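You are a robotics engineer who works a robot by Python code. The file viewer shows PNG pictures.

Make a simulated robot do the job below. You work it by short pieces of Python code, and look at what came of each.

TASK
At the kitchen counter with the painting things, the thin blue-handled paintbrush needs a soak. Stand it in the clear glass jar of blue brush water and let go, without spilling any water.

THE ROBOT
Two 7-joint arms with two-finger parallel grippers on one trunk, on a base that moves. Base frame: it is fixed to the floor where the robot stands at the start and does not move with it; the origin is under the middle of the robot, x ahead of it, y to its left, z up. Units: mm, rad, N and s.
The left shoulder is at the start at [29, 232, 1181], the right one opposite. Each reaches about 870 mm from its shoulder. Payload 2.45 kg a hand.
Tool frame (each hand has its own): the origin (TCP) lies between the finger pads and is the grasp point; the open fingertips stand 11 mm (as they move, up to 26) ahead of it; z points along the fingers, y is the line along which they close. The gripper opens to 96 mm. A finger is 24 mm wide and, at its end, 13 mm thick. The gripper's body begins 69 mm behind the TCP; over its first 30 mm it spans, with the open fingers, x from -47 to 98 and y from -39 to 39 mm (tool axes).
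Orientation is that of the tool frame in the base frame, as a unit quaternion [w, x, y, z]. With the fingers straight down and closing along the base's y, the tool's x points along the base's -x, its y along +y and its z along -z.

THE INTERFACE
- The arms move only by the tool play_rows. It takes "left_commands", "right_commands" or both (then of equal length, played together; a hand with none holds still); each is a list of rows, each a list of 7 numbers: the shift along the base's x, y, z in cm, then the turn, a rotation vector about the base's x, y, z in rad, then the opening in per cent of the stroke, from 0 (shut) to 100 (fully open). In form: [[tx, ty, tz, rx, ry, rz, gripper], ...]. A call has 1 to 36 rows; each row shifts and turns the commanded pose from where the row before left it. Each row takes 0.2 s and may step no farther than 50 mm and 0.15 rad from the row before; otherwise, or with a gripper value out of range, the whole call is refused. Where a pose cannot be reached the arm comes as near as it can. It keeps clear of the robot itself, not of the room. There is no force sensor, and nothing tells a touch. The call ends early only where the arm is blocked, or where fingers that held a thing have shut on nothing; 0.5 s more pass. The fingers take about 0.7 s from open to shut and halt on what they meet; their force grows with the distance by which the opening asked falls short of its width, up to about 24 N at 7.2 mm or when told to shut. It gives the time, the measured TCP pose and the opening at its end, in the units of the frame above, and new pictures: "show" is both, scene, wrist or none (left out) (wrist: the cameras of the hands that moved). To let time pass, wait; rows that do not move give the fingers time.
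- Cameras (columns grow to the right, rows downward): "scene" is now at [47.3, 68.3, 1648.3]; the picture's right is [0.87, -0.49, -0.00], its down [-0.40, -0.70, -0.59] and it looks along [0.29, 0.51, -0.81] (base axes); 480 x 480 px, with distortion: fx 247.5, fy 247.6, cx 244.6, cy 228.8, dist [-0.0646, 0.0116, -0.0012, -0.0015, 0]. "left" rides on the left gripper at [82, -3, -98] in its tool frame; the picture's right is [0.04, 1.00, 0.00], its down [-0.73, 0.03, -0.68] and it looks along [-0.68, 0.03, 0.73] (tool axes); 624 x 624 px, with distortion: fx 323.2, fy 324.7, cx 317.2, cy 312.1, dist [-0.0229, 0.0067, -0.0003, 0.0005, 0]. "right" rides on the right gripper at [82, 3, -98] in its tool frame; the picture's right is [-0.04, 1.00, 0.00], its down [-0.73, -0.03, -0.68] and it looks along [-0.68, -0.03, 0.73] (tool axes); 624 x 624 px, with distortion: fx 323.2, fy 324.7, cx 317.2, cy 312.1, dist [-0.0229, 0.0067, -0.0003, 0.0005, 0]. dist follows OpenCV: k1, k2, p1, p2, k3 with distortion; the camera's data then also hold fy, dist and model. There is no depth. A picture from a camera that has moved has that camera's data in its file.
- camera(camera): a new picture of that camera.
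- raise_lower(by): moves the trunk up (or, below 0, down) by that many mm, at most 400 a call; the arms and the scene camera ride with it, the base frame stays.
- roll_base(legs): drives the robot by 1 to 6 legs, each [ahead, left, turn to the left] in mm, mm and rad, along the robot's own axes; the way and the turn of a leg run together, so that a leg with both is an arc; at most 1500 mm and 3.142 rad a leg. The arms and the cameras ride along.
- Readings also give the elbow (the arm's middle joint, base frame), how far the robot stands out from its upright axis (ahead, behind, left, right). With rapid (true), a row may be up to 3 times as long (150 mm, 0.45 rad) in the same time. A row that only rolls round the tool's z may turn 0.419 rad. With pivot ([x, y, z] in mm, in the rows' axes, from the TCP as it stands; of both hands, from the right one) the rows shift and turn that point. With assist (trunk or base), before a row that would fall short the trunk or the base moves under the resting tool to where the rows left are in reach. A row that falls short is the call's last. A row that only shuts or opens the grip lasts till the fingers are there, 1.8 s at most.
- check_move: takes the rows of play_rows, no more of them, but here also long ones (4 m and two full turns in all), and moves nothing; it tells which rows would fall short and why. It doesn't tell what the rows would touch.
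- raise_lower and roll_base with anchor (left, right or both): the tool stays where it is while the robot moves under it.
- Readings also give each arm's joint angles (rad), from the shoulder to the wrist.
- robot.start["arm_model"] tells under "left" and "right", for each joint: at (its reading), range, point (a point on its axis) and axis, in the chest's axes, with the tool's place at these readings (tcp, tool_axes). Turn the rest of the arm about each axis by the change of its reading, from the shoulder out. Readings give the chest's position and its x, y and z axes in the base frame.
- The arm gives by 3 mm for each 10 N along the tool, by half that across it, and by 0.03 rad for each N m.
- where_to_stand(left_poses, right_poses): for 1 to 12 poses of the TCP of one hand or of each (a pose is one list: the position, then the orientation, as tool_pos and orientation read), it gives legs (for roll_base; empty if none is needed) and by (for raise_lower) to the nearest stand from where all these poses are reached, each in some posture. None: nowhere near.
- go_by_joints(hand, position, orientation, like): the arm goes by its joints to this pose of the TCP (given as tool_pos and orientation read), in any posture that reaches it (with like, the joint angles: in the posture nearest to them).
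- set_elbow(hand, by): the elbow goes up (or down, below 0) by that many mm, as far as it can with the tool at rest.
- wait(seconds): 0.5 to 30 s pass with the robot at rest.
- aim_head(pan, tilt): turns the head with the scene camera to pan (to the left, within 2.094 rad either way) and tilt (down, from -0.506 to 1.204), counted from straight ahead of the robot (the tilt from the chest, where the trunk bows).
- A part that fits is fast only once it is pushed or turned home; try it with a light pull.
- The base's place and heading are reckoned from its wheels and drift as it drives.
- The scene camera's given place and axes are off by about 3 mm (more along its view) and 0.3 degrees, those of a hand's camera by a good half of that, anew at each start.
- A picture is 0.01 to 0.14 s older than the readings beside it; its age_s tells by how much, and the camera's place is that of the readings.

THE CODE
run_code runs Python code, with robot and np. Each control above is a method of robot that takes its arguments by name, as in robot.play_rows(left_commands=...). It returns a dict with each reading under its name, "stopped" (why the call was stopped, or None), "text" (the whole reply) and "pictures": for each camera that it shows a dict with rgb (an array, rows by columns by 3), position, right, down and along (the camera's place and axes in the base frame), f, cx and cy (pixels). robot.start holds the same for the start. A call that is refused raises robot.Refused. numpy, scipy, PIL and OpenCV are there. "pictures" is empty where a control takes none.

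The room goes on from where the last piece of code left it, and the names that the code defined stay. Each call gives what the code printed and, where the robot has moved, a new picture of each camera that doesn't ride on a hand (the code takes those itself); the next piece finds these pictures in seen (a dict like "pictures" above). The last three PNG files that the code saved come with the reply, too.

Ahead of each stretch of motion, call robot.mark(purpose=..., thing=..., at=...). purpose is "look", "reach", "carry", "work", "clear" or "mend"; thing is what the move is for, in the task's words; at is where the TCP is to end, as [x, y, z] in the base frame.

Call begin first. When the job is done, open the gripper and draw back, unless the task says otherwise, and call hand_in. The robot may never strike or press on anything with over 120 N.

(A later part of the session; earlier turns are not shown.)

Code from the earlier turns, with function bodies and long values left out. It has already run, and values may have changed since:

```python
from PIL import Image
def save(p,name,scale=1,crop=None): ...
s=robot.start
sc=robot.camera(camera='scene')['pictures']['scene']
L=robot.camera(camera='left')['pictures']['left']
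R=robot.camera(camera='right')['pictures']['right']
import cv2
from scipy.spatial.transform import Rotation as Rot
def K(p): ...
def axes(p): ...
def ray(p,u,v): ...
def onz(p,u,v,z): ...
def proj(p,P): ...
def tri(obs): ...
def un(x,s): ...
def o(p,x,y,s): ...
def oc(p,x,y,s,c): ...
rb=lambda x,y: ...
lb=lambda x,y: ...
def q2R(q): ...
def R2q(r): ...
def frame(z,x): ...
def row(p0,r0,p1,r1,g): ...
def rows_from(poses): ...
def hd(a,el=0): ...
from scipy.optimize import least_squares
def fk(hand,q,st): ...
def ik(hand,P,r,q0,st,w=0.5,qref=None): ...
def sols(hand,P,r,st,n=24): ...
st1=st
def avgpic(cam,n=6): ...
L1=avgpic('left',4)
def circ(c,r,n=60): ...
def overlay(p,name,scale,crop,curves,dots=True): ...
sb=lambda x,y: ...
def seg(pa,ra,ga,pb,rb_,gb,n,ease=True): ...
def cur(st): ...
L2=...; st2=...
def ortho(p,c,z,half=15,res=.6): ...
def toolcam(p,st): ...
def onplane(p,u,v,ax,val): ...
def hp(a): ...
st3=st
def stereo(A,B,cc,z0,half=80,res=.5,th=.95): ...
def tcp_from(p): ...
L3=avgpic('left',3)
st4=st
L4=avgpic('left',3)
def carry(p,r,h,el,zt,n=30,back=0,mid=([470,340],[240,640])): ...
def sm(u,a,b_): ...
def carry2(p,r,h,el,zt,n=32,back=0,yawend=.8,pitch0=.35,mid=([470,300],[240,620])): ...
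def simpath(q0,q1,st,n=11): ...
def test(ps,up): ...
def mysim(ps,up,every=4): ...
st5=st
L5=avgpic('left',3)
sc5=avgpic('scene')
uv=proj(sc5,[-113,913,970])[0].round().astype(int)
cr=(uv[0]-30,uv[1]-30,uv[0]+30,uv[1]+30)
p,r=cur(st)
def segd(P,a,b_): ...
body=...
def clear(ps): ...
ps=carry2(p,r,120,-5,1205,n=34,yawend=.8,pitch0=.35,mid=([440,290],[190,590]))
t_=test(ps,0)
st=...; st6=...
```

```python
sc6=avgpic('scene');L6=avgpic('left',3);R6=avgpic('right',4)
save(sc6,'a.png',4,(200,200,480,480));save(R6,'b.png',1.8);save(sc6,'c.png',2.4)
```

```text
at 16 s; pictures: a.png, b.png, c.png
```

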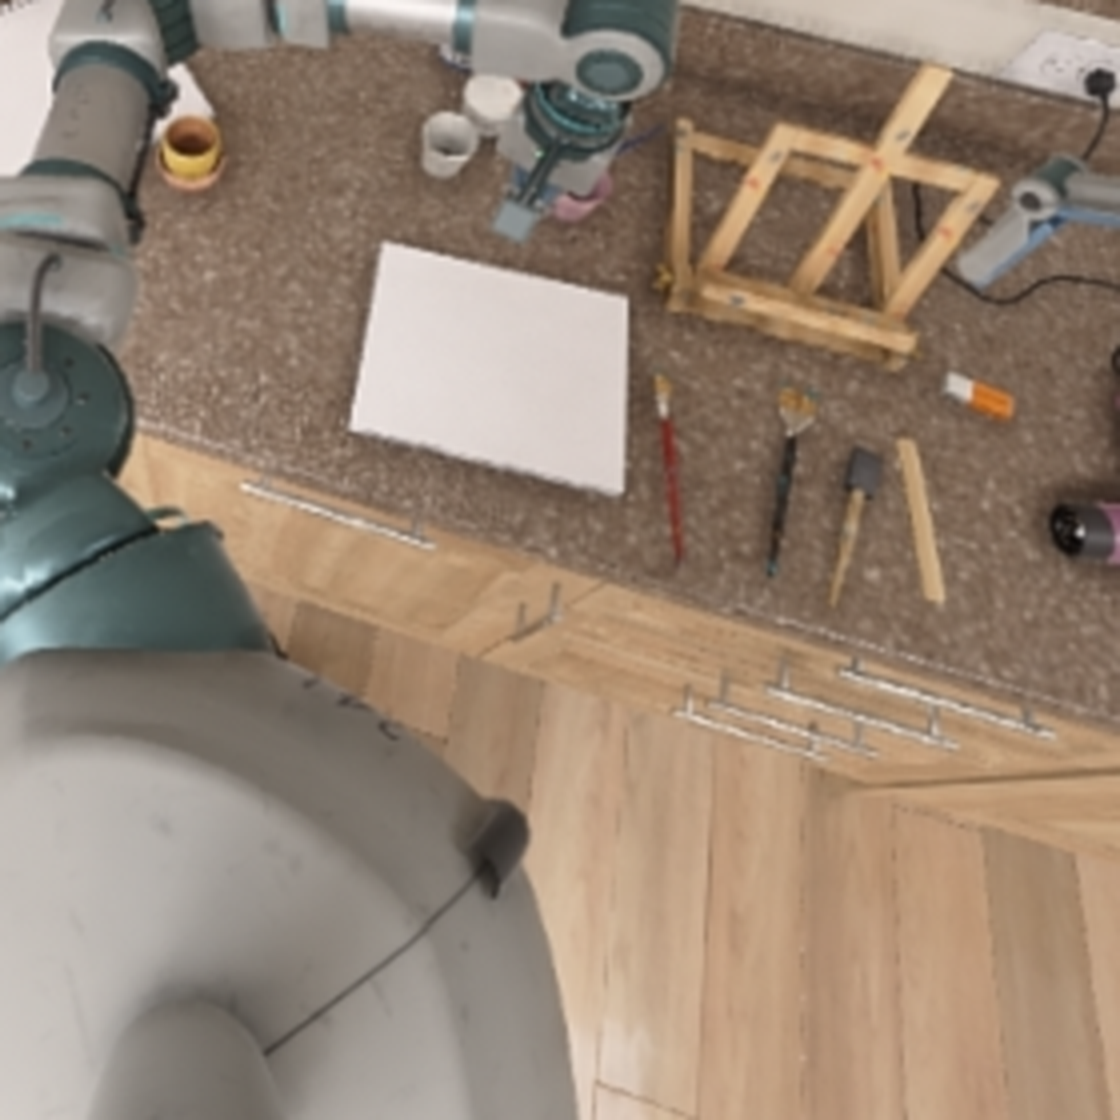

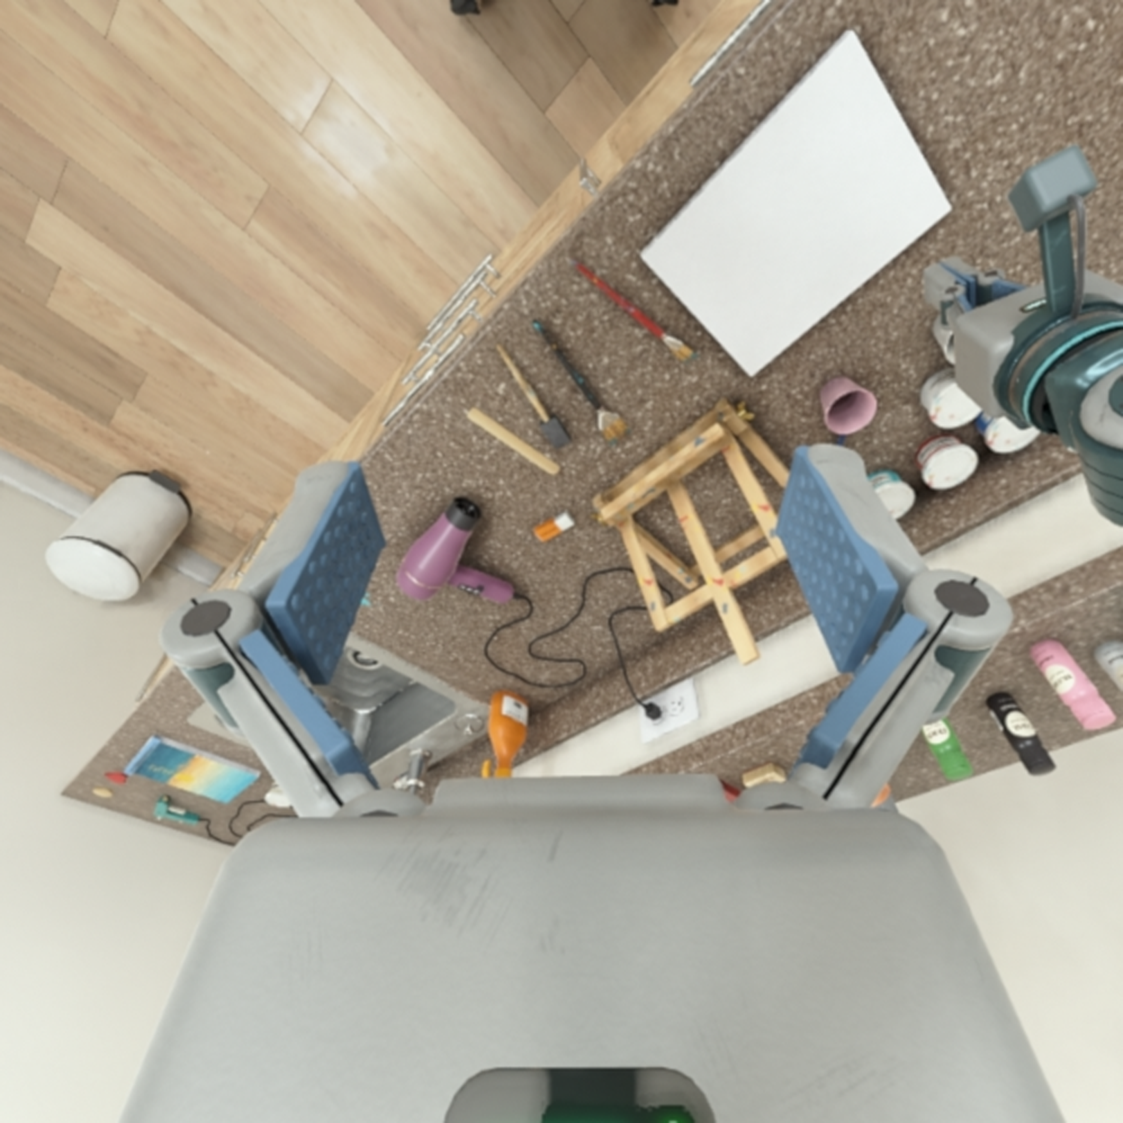

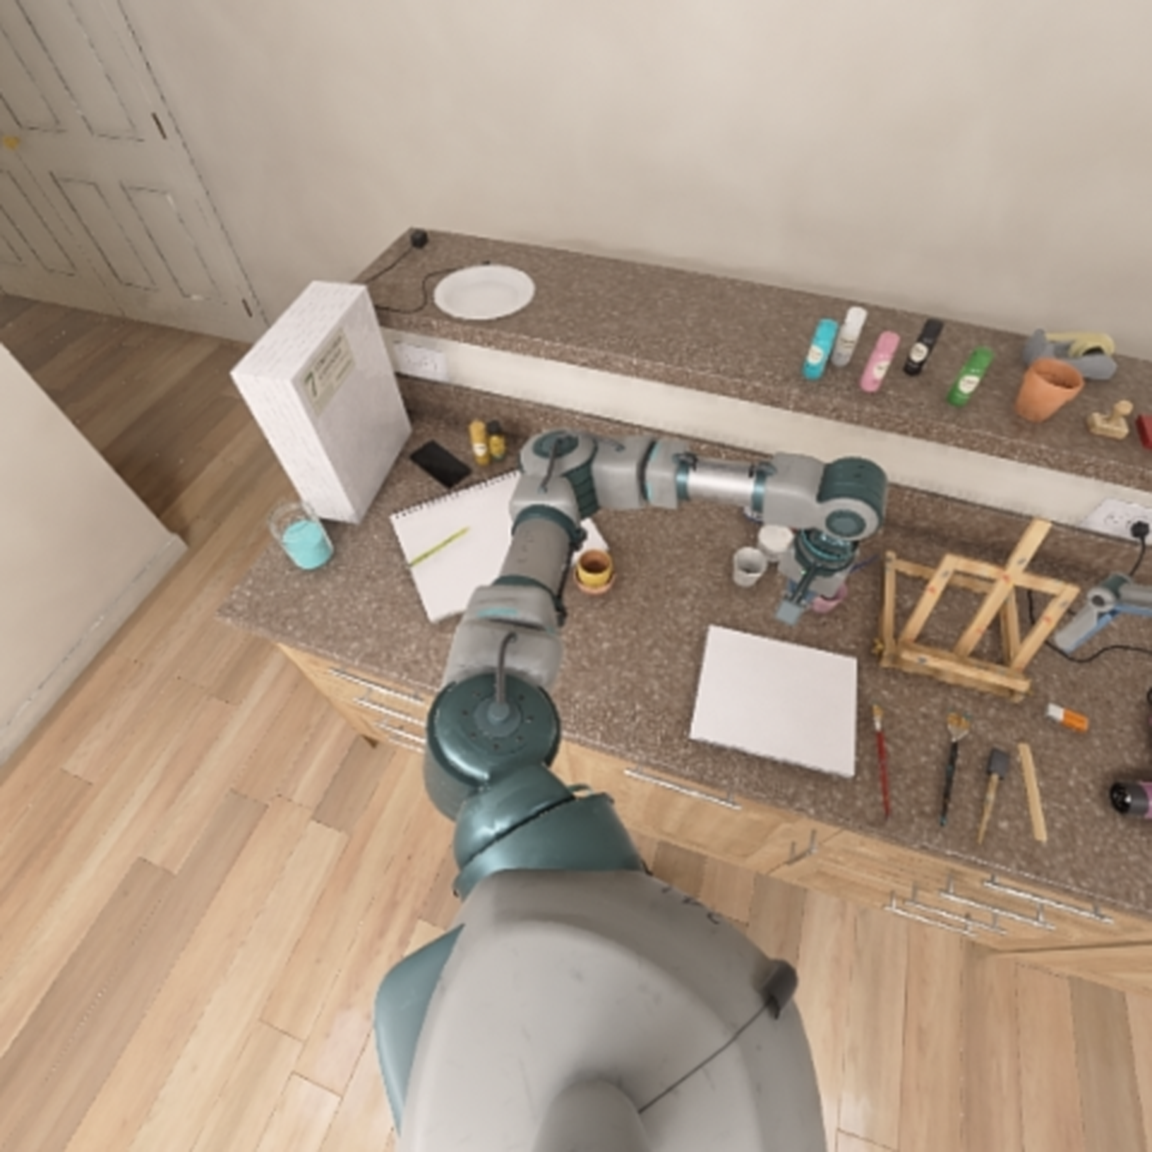

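```python
ca=(200,200)
print('end',onz(*oc(sc6,662,128,4,ca),912),onz(*oc(sc6,622,150,4,ca),912),'R',onz(*o(R6,842,438,1.8),912))
print('pink rim',tri([o(L1,474,510,1.5),o(L,363,476,1.5),o(R,770,423,1.5),o(sc,889,543,2.5)]),'now',onz(*o(R6,850,413,1.8),957))
print('teal lid',tri([o(L1,404,597,1.5),o(L,438,542,1.5),o(L6,467,583,1.5)]))
print('red lid',tri([o(L1,475,609,1.5),o(L,481,518,1.5)]))
print('white lid',tri([o(L1,540,571,1.5),o(L,464,469,1.5)]))
print('white cup',tri([o(L1,613,544,1.5),o(L,445,423,1.5),o(L6,599,454,1.5)]))
print('easel back',tri([o(L1,330,551,1.5),o(L,384,540,1.5)]),'front',tri([o(L1,362,345,1.5),o(L6,283,392,1.5)]))
print('easel TL',tri([o(L6,259,669,1.5),oc(sc6,775,124,4,ca)]),'mast',tri([o(L6,117,828,1.5),oc(sc6,935,67,4,ca)]))
print('wall',onz(*o(L6,800,520,1.5),909),onz(*o(L1,100,545,1.5),909))
save(sc6,'a.png',10,(300,195,400,295));save(R6,'b.png',8,(420,180,540,300))
```

```text
end [836.137 363.274 912.   ] [772.178 364.305 912.   ] R [730.873 365.66  912.   ]
pink rim (array([669.5, 352.5, 959.1]), [1.8, 2.3, 1.9, 1.1]) now [668.09  343.117 957.   ]
teal lid (array([818.2, 446.1, 947.4]), [1.8, 1.3, 2.5])
red lid (array([762. , 510.5, 946. ]), [0.3, 0.3])
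white lid (array([665.8, 483.3, 945.4]), [1.2, 1.2])
white cup (array([579.2, 458.9, 960.1]), [0.6, 1.8, 1.4])
easel back (array([851.4, 359. , 924. ]), [2.9, 2.9]) front (array([671.2, 192.1, 912.8]), [0.4, 0.4])
easel TL (array([ 750.9,  248.4, 1119.4]), [1.3, 1.3]) mast (array([ 836.7,  195.8, 1205.2]), [0.3, 0.3])
wall [591.818 760.111 909.   ] [1091.607  232.766  909.   ]
at 16 s; pictures: a.png, b.png
```

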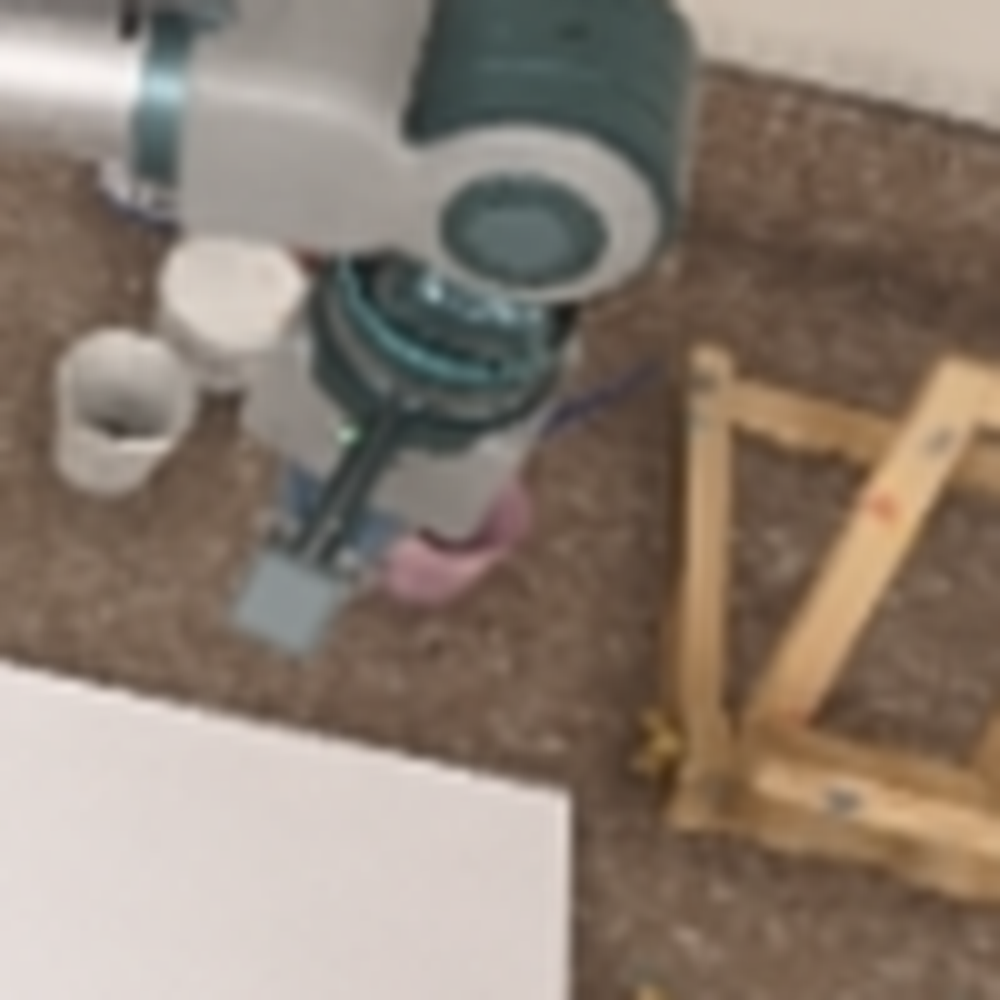

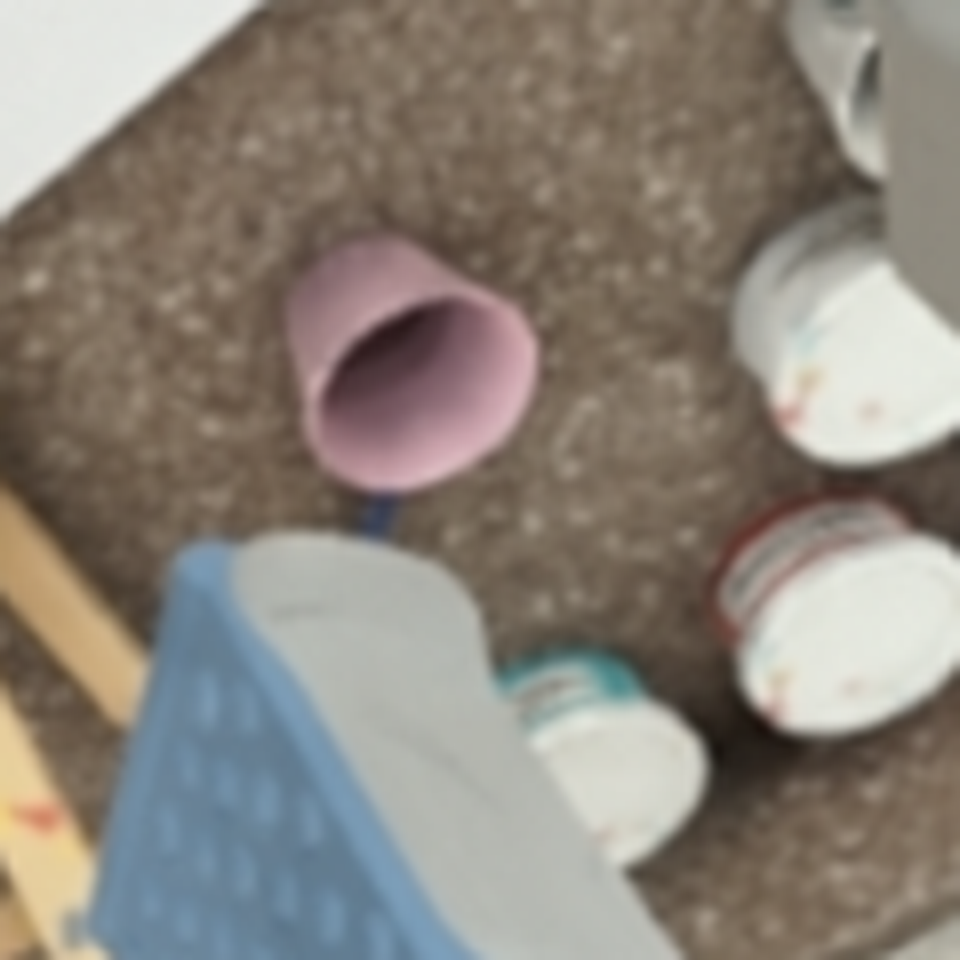

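```python
for hx in (0,180):
  for tilt in (0,10,20,30):
    rr_=frame(hd(0,-90+tilt),hd(hx));P=np.array([750,365,909])-rr_.apply([0,0,25])+[0,0,12*np.sin(np.radians(tilt))]
    w=robot.where_to_stand(left_poses=[[*map(float,P),*R2q(rr_)]]);print(hx,tilt,w['text'])
for j4 in (0.04,.2,.4,.6,.8,1.0):
    pts=fk('left',[1,0,0,j4,0,0,0],st)[2];print(j4,np.linalg.norm(pts[5]-pts[1]))
print('base bits',[onz(*o(R6,x,y,1.8),40).round() for x,y in[(466,14),(662,5)]],onz(*o(R,375,8,1.5),40).round(),[onz(*o(L,x,y,1.5),z).round() for x,y in[(150,38),(112,12),(190,25)] for z in (40,200)])
print('cab foot',onz(*oc(sc6,600,705,4,ca),100),onz(*oc(sc6,850,785,4,ca),100),onz(*oc(sc6,1110,850,4,ca),100))
save(L,'a.png',6,(40,0,180,80));save(L2,'b.png',4,(400,0,624,120));save(R6,'c.png',4,(220,0,450,110))
```

```text
0 0 legs: [[225.0, -150.0, 0.0], [0.0, 0.0, -0.262]]
by: -200.0
0 10 legs: [[150.0, -75.0, 0.0], [0.0, 0.0, -0.262]]
by: -200.0
0 20 legs: [[75.0, 0.0, 0.0], [0.0, 0.0, -0.262]]
by: -200.0
0 30 legs: [[75.0, 0.0, 0.0]]
by: -300.0
180 0 legs: [[225.0, -150.0, 0.0], [0.0, 0.0, -0.262]]
by: -200.0
180 10 legs: [[150.0, -75.0, 0.0], [0.0, 0.0, -0.262]]
by: -200.0
180 20 legs: [[75.0, 0.0, 0.0], [0.0, 0.0, -0.262]]
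by: -200.0
180 30 legs: [[75.0, 0.0, 0.0]]
by: -300.0
0.04 661.1087371255002
0.2 662.7958373986213
0.4 658.953495517056
0.6 648.5378048027587
0.8 631.6533699941366
1.0 608.4698278128034
base bits [array([ 270., -198.,   40.]), array([272., 190.,  40.])] [ 266. -199.   40.] [array([ 279., -220.,   40.]), array([ 273., -138.,  200.]), array([ 240., -283.,   40.]), array([ 239., -194.,  200.]), array([ 255., -127.,   40.]), array([252., -56., 200.])]
cab foot [ 655.471 -135.727  100.   ] [ 910.09  -420.119  100.   ] [1182.39  -688.949  100.   ]
at 16 s; pictures: scene, a.png, b.png, c.png
```

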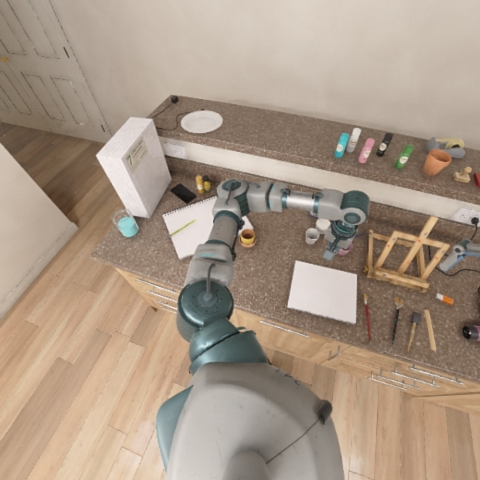

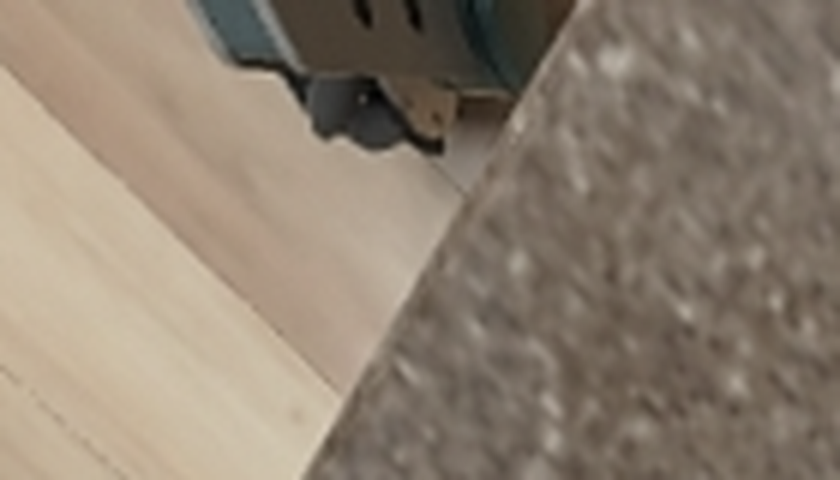

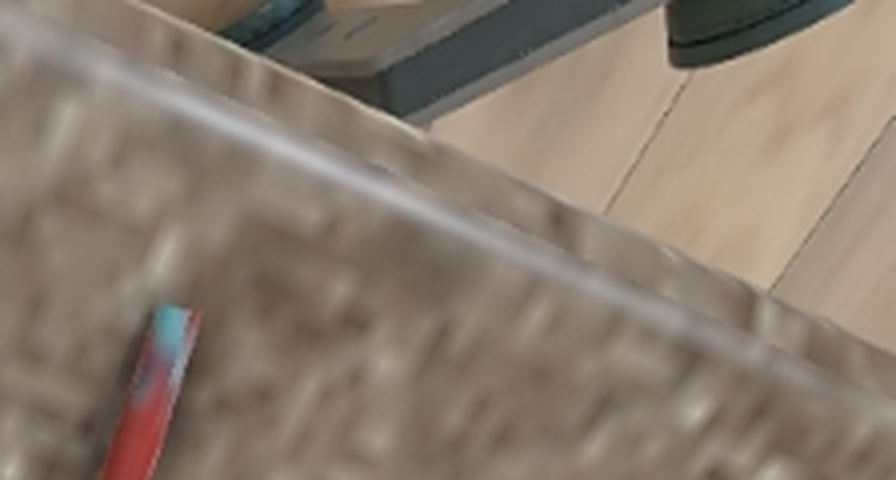

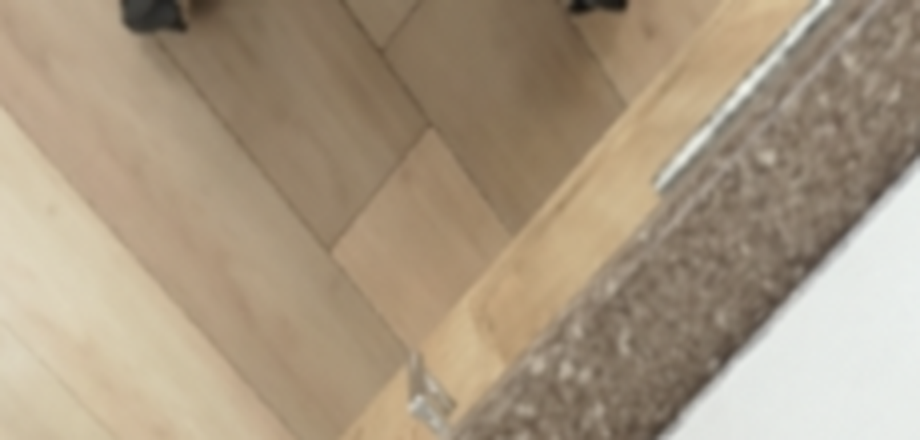

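```python
def stance(st,x,y,deg,up=0):
    Rz=Rot.from_euler('z',deg,degrees=True);sx=dict(st)
    sx['chest position']=Rz.apply(st['chest position'])+[x,y,up];sx['chest axes']=Rz.apply(st['chest axes']);return sx
q6=np.array(st['left_joint angles']);p,r=cur(st)
def down(hx): return frame([0,0,-1],hd(hx))
for S_ in [(90,-85,-30),(35,-25,-45),(22,20,-45)]:
    q=q6
    for u in np.linspace(0,1,6)[1:]:
        sx=stance(st,*(np.array(S_)*u));q,e=ik('left',p,r,q,sx,2)
    print(S_,'anchored',q.round(2),round(e,1));qa=q
    for hx in (0,180,360):
        q=qa
        for u in np.linspace(0,1,12)[1:]:
            q,e=ik('left',p+(np.array([746,365,934])-p)*u,down(203+(hx-203)*u),q,sx,2)
        print('   ',hx,q.round(2),round(e,1),fk('left',q,sx)[2][3].round())
```

```text
(90, -85, -30) anchored [ 1.3   2.34 -1.41  2.44  1.67 -1.4   1.04] 0.0
    0 [ 0.55  1.31 -0.99  0.98  1.58 -1.09 -2.99] 16.4 [ 450.  352. 1285.]
    180 [ 1.07  1.29 -1.76  0.86  1.95 -0.98 -0.01] 0.0 [ 476.  333. 1307.]
    360 [ 1.5   1.2  -2.56  0.85  2.41 -0.84  2.99] 0.6 [ 502.  309. 1336.]
(35, -25, -45) anchored [ 1.33  2.53 -1.46  2.45  1.67 -1.4   1.12] 0.0
    0 [-0.32  1.33 -0.07  0.95  1.58 -1.1  -2.99] 12.3 [ 451.  359. 1281.]
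    180 [ 1.18  1.44 -2.15  0.85  2.3  -0.87 -0.07] 0.0 [ 493.  324. 1330.]
    360 [ 1.45  1.4  -2.56  0.83  2.49 -0.83  2.99] 1.4 [ 503.  311. 1337.]
(22, 20, -45) anchored [ 1.31  2.38 -1.41  2.49  1.67 -1.4   1.31] 0.0
    0 [ 0.34  1.4  -0.92  0.9   1.81 -1.02 -2.99] 1.2 [ 469.  375. 1299.]
    180 [ 1.11  1.41 -1.95  0.89  2.13 -0.9   0.08] 0.0 [ 486.  359. 1324.]
    360 [ 1.4   1.29 -2.56  0.77  2.58 -0.86  2.99] 12.4 [ 505.  327. 1328.]
at 16 s; pictures: none, as the robot has not moved
```

```python
robot.mark(purpose='mend',thing='thin blue-handled paintbrush',at=[746.,365.,933.])
p,r=cur(st)
rows=rows_from(seg(p,r,0,[625,370,1100],down(180),30,8))
c=robot.check_move(left_commands=rows);print(c['text'])
if 'every row' in c['text']:
    st=robot.play_rows(left_commands=rows);print(st['text']);st7=st
    L7=avgpic('left',3);sc7=avgpic('scene');save(L7,'a.png',1.5);save(sc7,'b.png',10,(300,195,400,295))
```

```text
every row is in reach
time: 18.8
left_tool_pos: [625.7, 367.8, 1098.3]
left_orientation: [0.0, 0.0, 1.0, 0.002]
left_opening: 29.3
left_joint angles: [1.326, 0.644, -1.241, 0.93, 1.3, -1.593, 0.251]
left_elbow: [306.2, 415.8, 1311.9]
right_tool_pos: [383.5, 6.9, 1514.2]
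right_orientation: [-0.001, -0.001, 1.0, 0.0]
right_opening: 96.2
right_joint angles: [2.176, 0.183, -1.309, 1.353, -1.016, 2.009, -1.765]
right_elbow: [300.4, -266.3, 1574.3]
left joints allow a turn about the tool's z of: [3.142, -2.793]
trunk travel left (down, up): [-539.0, 28.0]
robot x, y, heading: [-2.0, 0.8, -0.001]
stands out: [672.0, 294.0, 490.0, 336.0]
chest position: [6.2, 3.1, 1370.6]
chest axes: [[1.0, 0.0, -0.0047], [0.0, 1.0, -0.002], [0.0047, 0.002, 1.0]]
head pan, tilt: [1.054, 0.937]
at 19 s; pictures: scene, a.png, b.png
```

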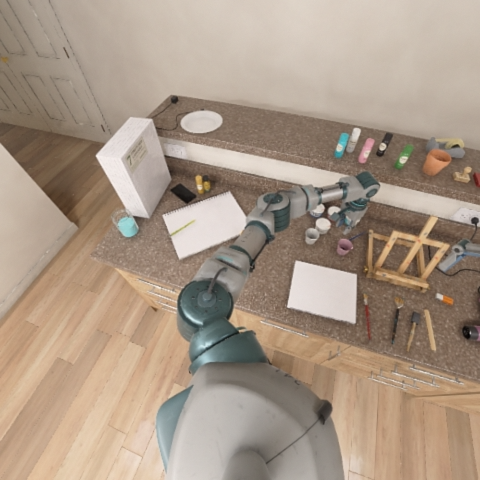

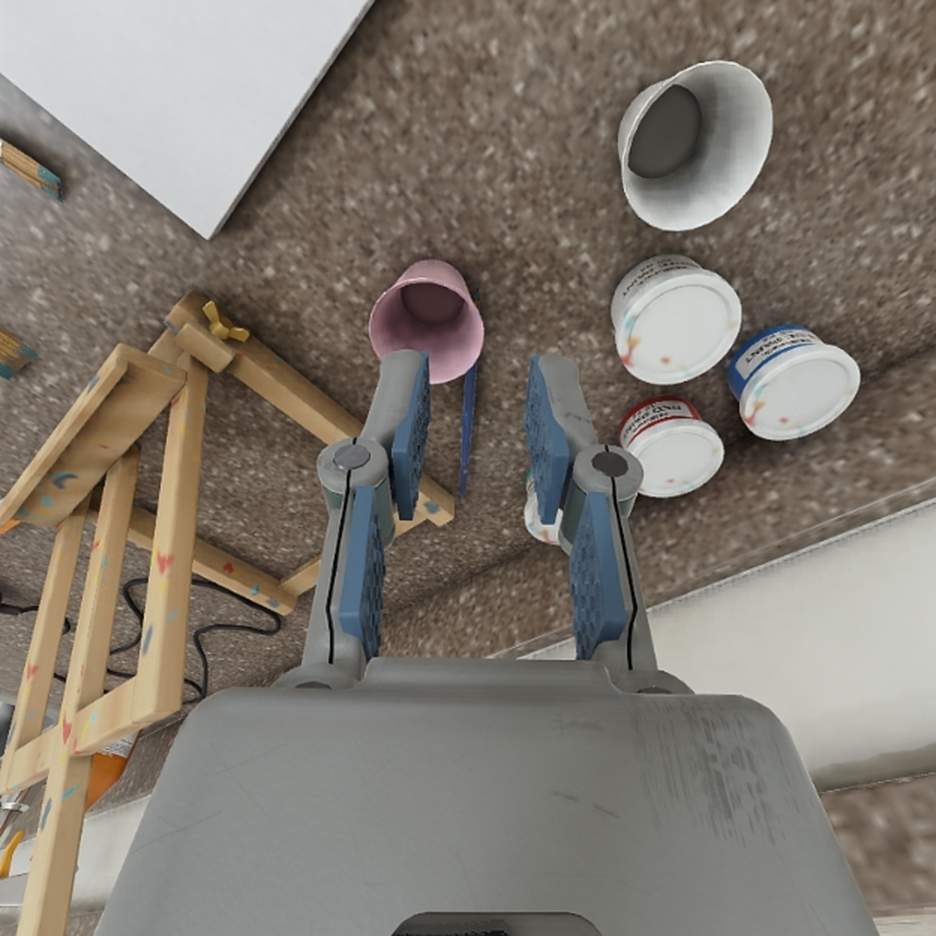

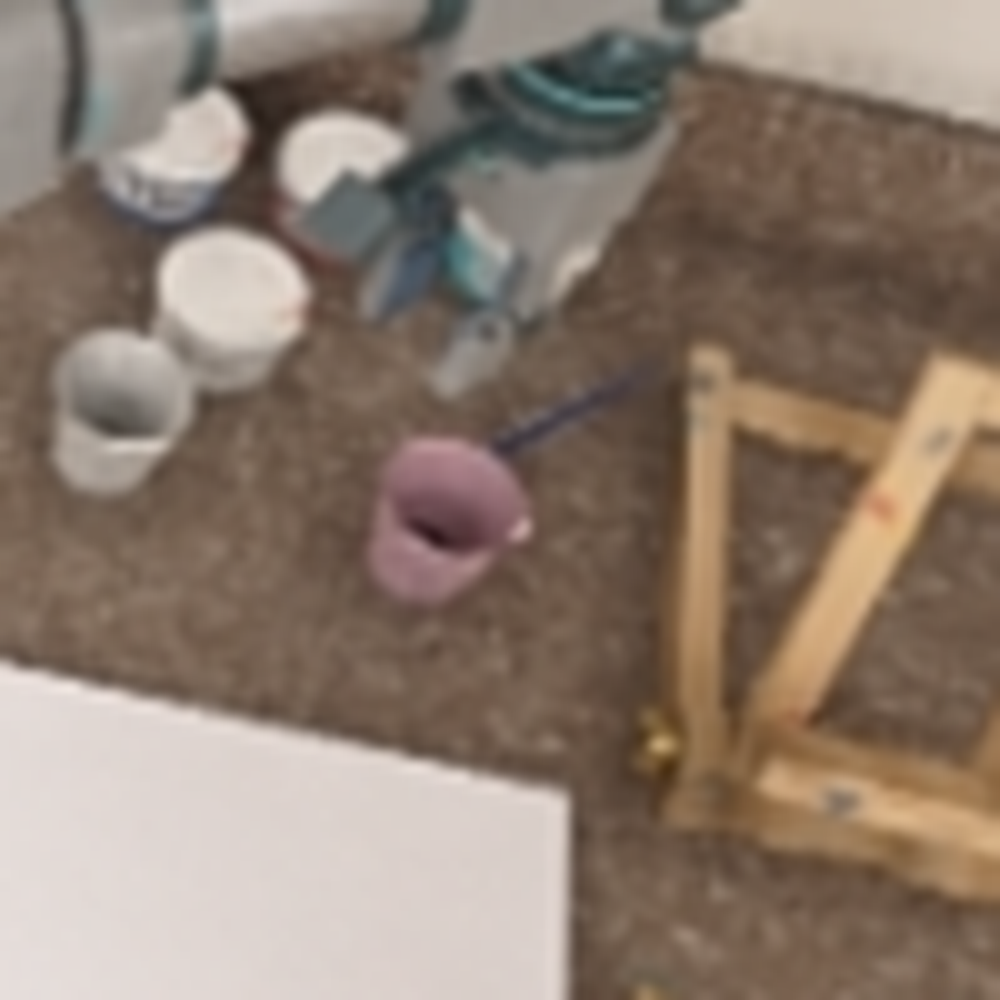

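```python
print([onz(*o(L7,x,y,1.5),912.3) for x,y in [(463,496),(468,420),(471,375),(477,289)]],onz(*o(L7,427,331,1.5),959),onz(*o(L7,484,331,1.5),959))
CV=[onz(*o(L7,208,240,1.5),924),onz(*o(L7,370,0,1.5),924)];print(CV,tri([o(L7,208,240,1.5),o(L6,324,378,1.5),o(L1,426,361,1.5)]))
st=robot.roll_base(legs=[[109,-69,-0.56]],anchor='left');print(st['text']);st8=st
L8=avgpic('left',3);save(L8,'a.png',1.5)
```

```text
[array([838.158, 367.699, 912.3  ]), array([758.441, 369.681, 912.3  ]), array([720.406, 370.646, 912.3  ]), array([661.012, 372.298, 912.3  ])] [665.305 345.723 959.   ] [664.186 375.951 959.   ]
[array([634.34 , 226.283, 924.   ]), array([537.544, 323.339, 924.   ])] (array([634.5, 224.1, 921.3]), [1.1, 1.8, 1.2])
time: 24.0
left_tool_pos: [628.1, 365.2, 1101.0]
left_orientation: [0.001, 0.004, 1.0, 0.0]
left_opening: 29.3
left_joint angles: [0.998, 1.958, -1.424, 1.689, 1.738, -1.161, 0.272]
left_elbow: [333.6, 416.5, 1432.0]
right_tool_pos: [412.5, -291.4, 1513.2]
right_orientation: [-0.001, 0.278, 0.96, 0.0]
right_opening: 96.2
right_joint angles: [2.173, 0.187, -1.311, 1.349, -1.019, 2.009, -1.773]
right_elbow: [191.4, -476.1, 1574.6]
trunk travel left (down, up): [-539.0, 28.0]
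robot x, y, heading: [85.6, -91.5, -0.566]
stands out: [430.0, 301.0, 725.0, 335.0]
chest position: [90.7, -90.0, 1370.8]
chest axes: [[0.8439, -0.5364, -0.0025], [0.5364, 0.8439, -0.0037], [0.0041, 0.0017, 1.0]]
head pan, tilt: [1.054, 0.937]
at 24 s; pictures: scene, a.png
```

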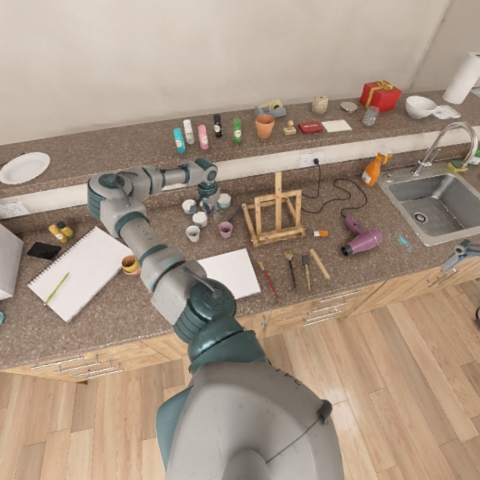

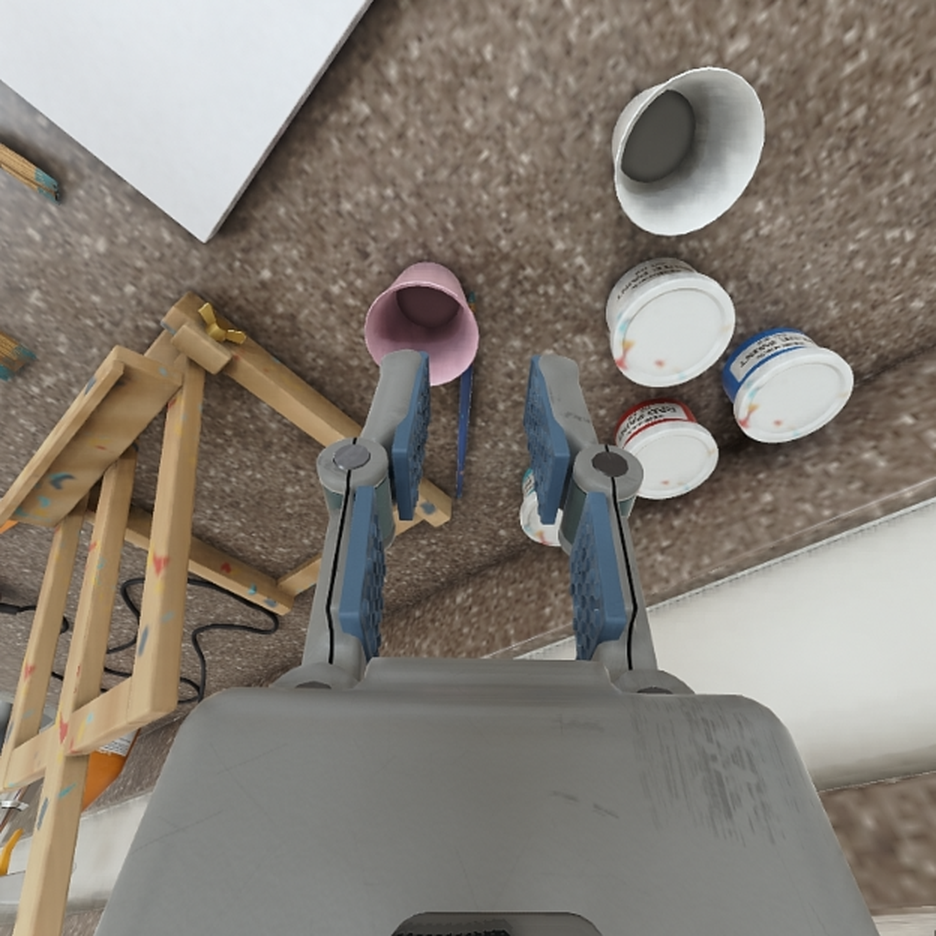

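```python
pts=[onz(*o(L8,x,y,1.5),912.3) for x,y in [(458,497),(463.5,420),(467,375),(473,292)]];print(pts)
E2=pts[0];b2=pts[3]-pts[0];print(np.linalg.norm(b2));b2/=np.linalg.norm(b2)
print('canvas',onz(*o(L8,204,244,1.5),924),onz(*o(L8,368,0,1.5),924))
G2=E2+b2*88;rG=frame([0,0,-1],b2);print(G2,b2)
p,r=cur(st)
ps=seg(p,r,30,[G2[0],G2[1],965],rG,24,8)
c=robot.check_move(left_commands=rows_from(ps+[(np.r_[G2[:2],930],rG,24)]));print(c['text'])
if 'every row' in c['text']:
    st=robot.play_rows(left_commands=rows_from(ps));print(st['text']);st9=st
    L9=avgpic('left',3);save(L9,'a.png',1.5)
    X=stereo(L8,L9,(740,370),909,90);print(len(X),np.percentile(X[:,2],[10,50,90]),np.median(X[:,3]),L9['position'],L8['position'])
```

```text
[array([845.981, 359.385, 912.3  ]), array([764.322, 362.917, 912.3  ]), array([725.974, 364.761, 912.3  ]), array([667.997, 367.258, 912.3  ])]
178.1580194686657
canvas [640.189 220.128 924.   ] [541.527 320.516 924.   ]
[758.067 363.274 912.3  ] [-0.999  0.044  0.   ]
every row is in reach
time: 26.1
left_tool_pos: [755.6, 364.9, 963.7]
left_orientation: [-0.003, 0.021, 1.0, 0.001]
left_opening: 23.0
left_joint angles: [0.922, 1.386, -1.477, 0.894, 1.838, -1.079, -0.044]
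left_elbow: [468.2, 334.2, 1318.7]
right_tool_pos: [412.5, -291.8, 1513.1]
right_orientation: [-0.001, 0.278, 0.96, 0.0]
right_opening: 96.2
right_joint angles: [2.173, 0.19, -1.309, 1.354, -1.018, 2.009, -1.77]
right_elbow: [193.4, -477.2, 1573.8]
left joints allow a turn about the tool's z of: [2.793, -2.967]
trunk travel left (down, up): [-539.0, 28.0]
robot x, y, heading: [85.6, -91.5, -0.566]
stands out: [431.0, 301.0, 799.0, 336.0]
chest position: [92.0, -91.4, 1370.5]
chest axes: [[0.844, -0.5363, -0.0037], [0.5363, 0.844, -0.0041], [0.0053, 0.0015, 1.0]]
head pan, tilt: [1.054, 0.937]
29 [908.06 909.4  910.62] 1.1 [ 674.9  363.9 1061.8] [ 547.1  364.1 1198.3]
at 26 s; pictures: scene, a.png
```

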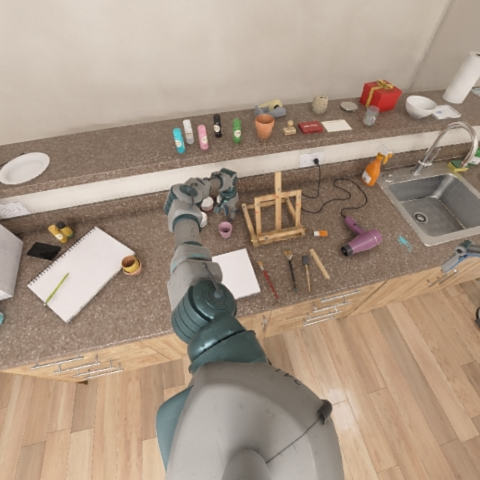

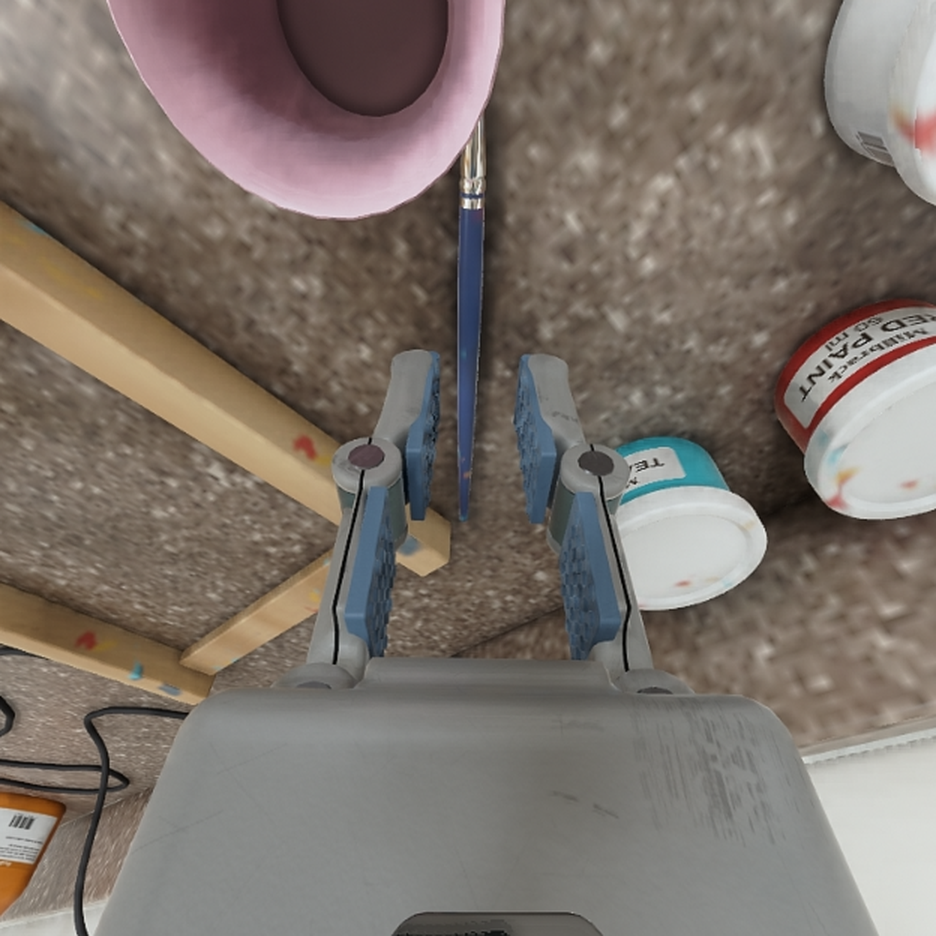

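```python
Ts=[toolcam(a,b_) for a,b_ in [(L,s),(L1,st1),(L2,st2),(L3,st3),(L4,st4),(L5,st5),(L6,st6),(L7,st7),(L8,st8),(L9,st9)]]
TC=dict(Ts[0]);TC['position']=np.array([82,-3,-98.]);Am=Rot.from_matrix([axes(t) for t in Ts]).mean().as_matrix();TC['right'],TC['down'],TC['along']=Am
print(np.mean([t['position'] for t in Ts],0),Am)
def tl(x,y,s_,zt,c=(0,0)): return onplane(*oc(TC,x,y,s_,c),2,zt)
zt=963.7-912.4
for xy in [(472,207),(469,300),(466,420),(463,521),(457,300),(481,300),(457,360),(477,360)]: print(tl(*xy,1.5,zt))
p,r=cur(st)
dy=tl(469,300,1.5,zt)[1]-.6
T=p+r.apply([0,dy,0]);T[2]=932.5
st=robot.play_rows(left_commands=rows_from(seg(p,r,24,T,r,18,4)));print(st['stopped'],st['left_tool_pos'],st['left_orientation'],st['left_opening'],T);st10=st
L10=avgpic('left',3);save(L10,'a.png',3,(160,80,480,400));print(tcp_from(L10)[0])
X=stereo(L8,L10,(770,370),909,70,th=.9);print(len(X),np.percentile(X[:,2],[10,50,90]),np.median(X[:,3]))
```

```text
[ 81.555  -3.198 -97.898] [[ 0.04   0.999 -0.   ]
 [-0.733  0.029 -0.679]
 [-0.679  0.027  0.734]]
[43.551 -2.585 51.3  ]
[16.491 -2.595 51.3  ]
[-31.05   -2.297  51.3  ]
[-89.613  -2.174  51.3  ]
[16.341 -6.414 51.3  ]
[16.643  1.225 51.3  ]
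[-5.208 -6.112 51.3  ]
[-4.933  0.849 51.3  ]
None [758.0, 361.4, 935.6] [0.0, 0.02, 1.0, 0.003] 18.3 [755.466 361.708 932.5  ]
[759.215 360.961 936.935]
11 [905.1 906.3 907. ] 0.6
at 27 s; pictures: scene, a.png
```

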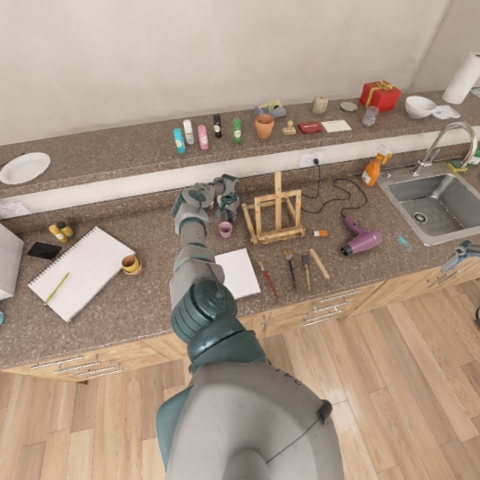

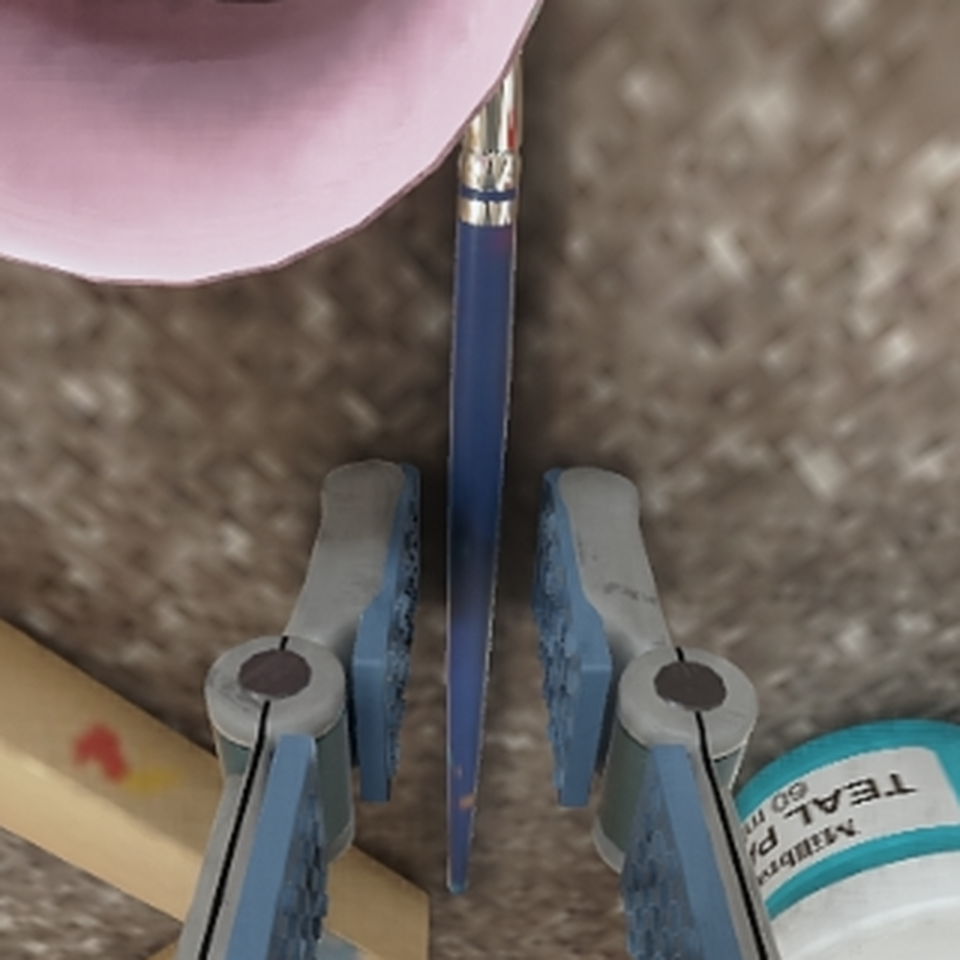

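```python
def relpose(A,B,cc,z0,half=80,res=.5,th=.93):
    # pose of A from counter texture, B held fixed
    A=dict(A)
    for it in range(2):
        OA=ortho(A,cc,z0,half,res);OB=ortho(B,cc,z0,half,res);a=hp(OA);bb=hp(OB);n=OA.shape[0];PP=[];UV=[]
        for y in range(30,n-30,12):
            for x in range(30,n-30,12):
                t=bb[y-16:y+16,x-16:x+16];w=a[y-26:y+26,x-26:x+26]
                if OB[y-16:y+16,x-16:x+16].std()>22 or w.std()<.5 or t.std()<2: continue
                m=cv2.matchTemplate(w,t,cv2.TM_CCOEFF_NORMED);i,j=np.unravel_index(m.argmax(),m.shape)
                if m.max()>th and 0<i<20 and 0<j<20:
                    dx=j-10+.5*(m[i,j-1]-m[i,j+1])/(m[i,j-1]-2*m[i,j]+m[i,j+1]);dy=i-10+.5*(m[i-1,j]-m[i+1,j])/(m[i-1,j]-2*m[i,j]+m[i+1,j])
                    P=np.array([cc[0]-half+x*res,cc[1]-half+y*res,z0]);PP.append(P);UV.append(proj(A,P+[dx*res,dy*res,0])[0])
        PP=np.array(PP);UV=np.array(UV)
        def mk(v):
            C=dict(A);C['position']=A['position']+v[:3];rr_=Rot.from_rotvec(v[3:]/200)
            for k in('right','down','along'):C[k]=rr_.apply(A[k])
            return C
        x=least_squares(lambda v:(proj(mk(v),PP)-UV).ravel(),np.zeros(6),loss='cauchy',f_scale=.2,diff_step=None);A=mk(x.x)
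    return A,len(PP),np.median(np.abs(x.fun))
for nm,A,B,cc in [('L8',L8,L9,(760,380)),('L10',L10,L9,(760,380)),('L1',L1,L2,(600,40)),('L3',L3,L2,(580,30)),('L4',L4,L2,(580,30))]:
    C,n,e=relpose(A,B,cc,909.);Pt,rt=(lambda Rm:(C['position']-Rm@TC['position'],Rm))(axes(C).T@axes(TC))
    print(nm,n,round(e,2),A['position'],C['position'],'tcp',Pt)
```

```text
L8 59 0.03 [ 547.1  364.1 1198.3] [ 546.6    362.963 1196.634] tcp [ 628.861  365.305 1098.835]
L10 183 0.04 [ 677.   361.1 1034.8] [ 676.311  360.633 1033.405] tcp [758.631 360.577 935.646]
L1 37 0.04 [ 502.5   81.  1247.2] [ 502.789   80.258 1247.108] tcp [ 545.271  150.528 1149.163]
L3 202 0.05 [ 535.   -38.3 1034.9] [ 535.088  -38.666 1034.635] tcp [577.043  31.367 936.293]
L4 204 0.04 [ 536.8  -40.3 1033.8] [ 536.201  -39.857 1033.805] tcp [577.973  30.213 935.401]
at 27 s; pictures: none, as the robot has not moved
```

```python
st=robot.play_rows(left_commands=[[0,-0.03,-0.28,0,0,0,18]]);print(st['stopped'],st['left_tool_pos'],st['left_orientation'],st['left_opening'])
def tcpvis(A,B,cc):
    C,n,e=relpose(A,B,cc,909.);Rm=axes(C).T@axes(TC);return n,round(e,2),C['position']-Rm@TC['position'],Rm[:,2]
L11=avgpic('left',3);print(tcpvis(L10,L9,(760,380)),tcpvis(L11,L9,(760,380)));save(L11,'a.png',3,(160,80,480,400))
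```

```text
None [758.2, 361.2, 934.8] [0.001, 0.021, 1.0, -0.001] 18.3
(183, np.float64(0.04), array([758.631, 360.577, 935.646]), array([ 0.003,  0.005, -1.   ])) (161, np.float64(0.02), array([758.154, 359.612, 934.91 ]), array([ 0.003, -0.001, -1.   ]))
at 28 s; pictures: scene, a.png
```

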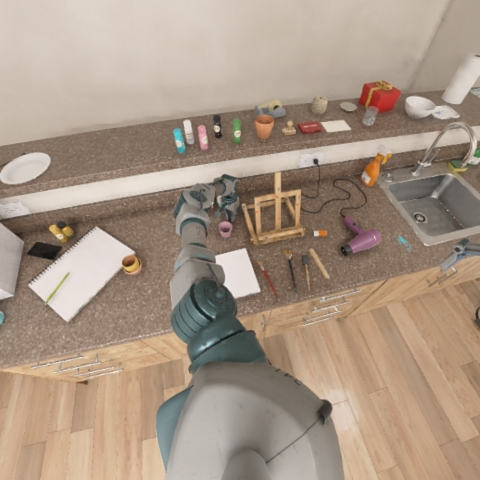

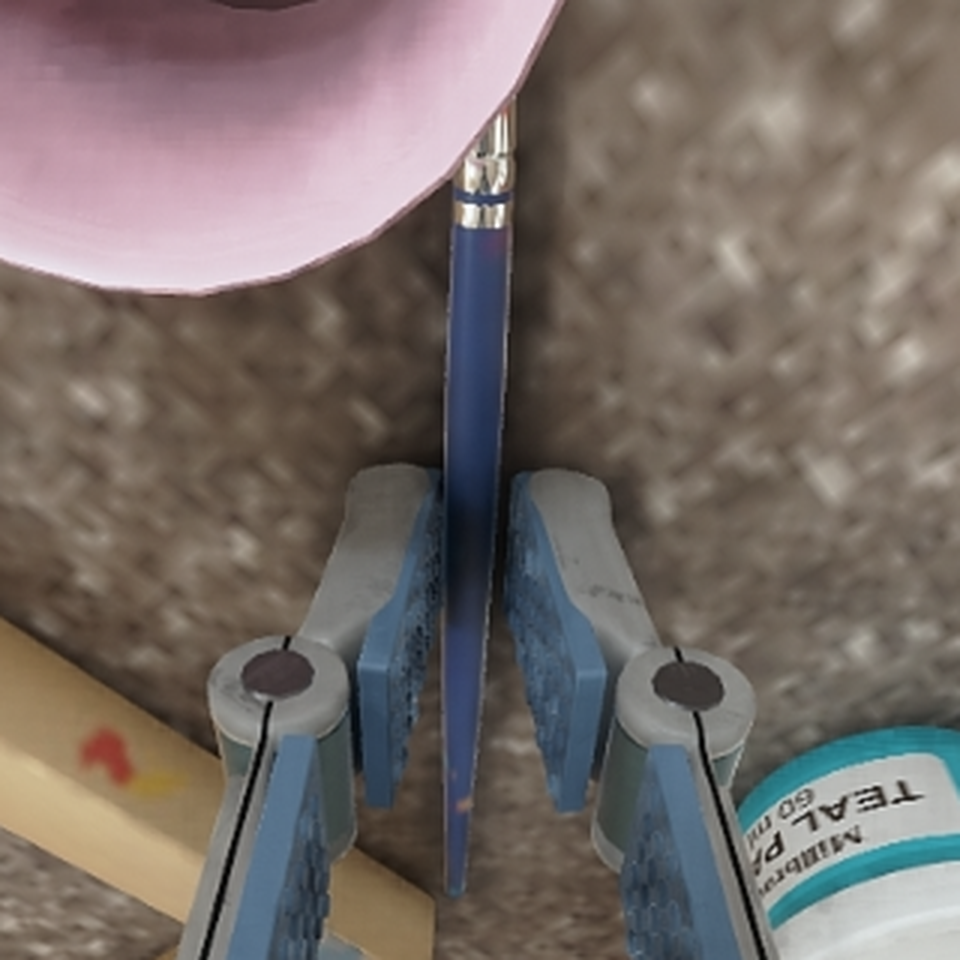

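```python
GR=3.0
st=robot.play_rows(left_commands=[[0,0,0.26,0,0,0,18],[0,0,0,0,0,0,GR],[0,0,0,0,0,0,GR]]);print(st['stopped'],st['left_tool_pos'],st['left_orientation'],st['left_opening']);st12=st
L12=avgpic('left',3);print(tcpvis(L12,L9,(760,380)));save(L12,'a.png',3,(160,80,480,400))
ims=[np.array(Image.fromarray(x['rgb']).crop((280,220,360,360)).resize((480,840),Image.BICUBIC)) for x in (L5,L12,L6)]
Image.fromarray(np.hstack(ims)).save('b.png')
```

```text
None [758.8, 358.7, 935.8] [-0.001, 0.021, 1.0, 0.0] 7.2
(171, np.float64(0.03), array([758.419, 358.645, 935.081]), array([-0.   ,  0.001, -1.   ]))
at 29 s; pictures: scene, a.png, b.png
```

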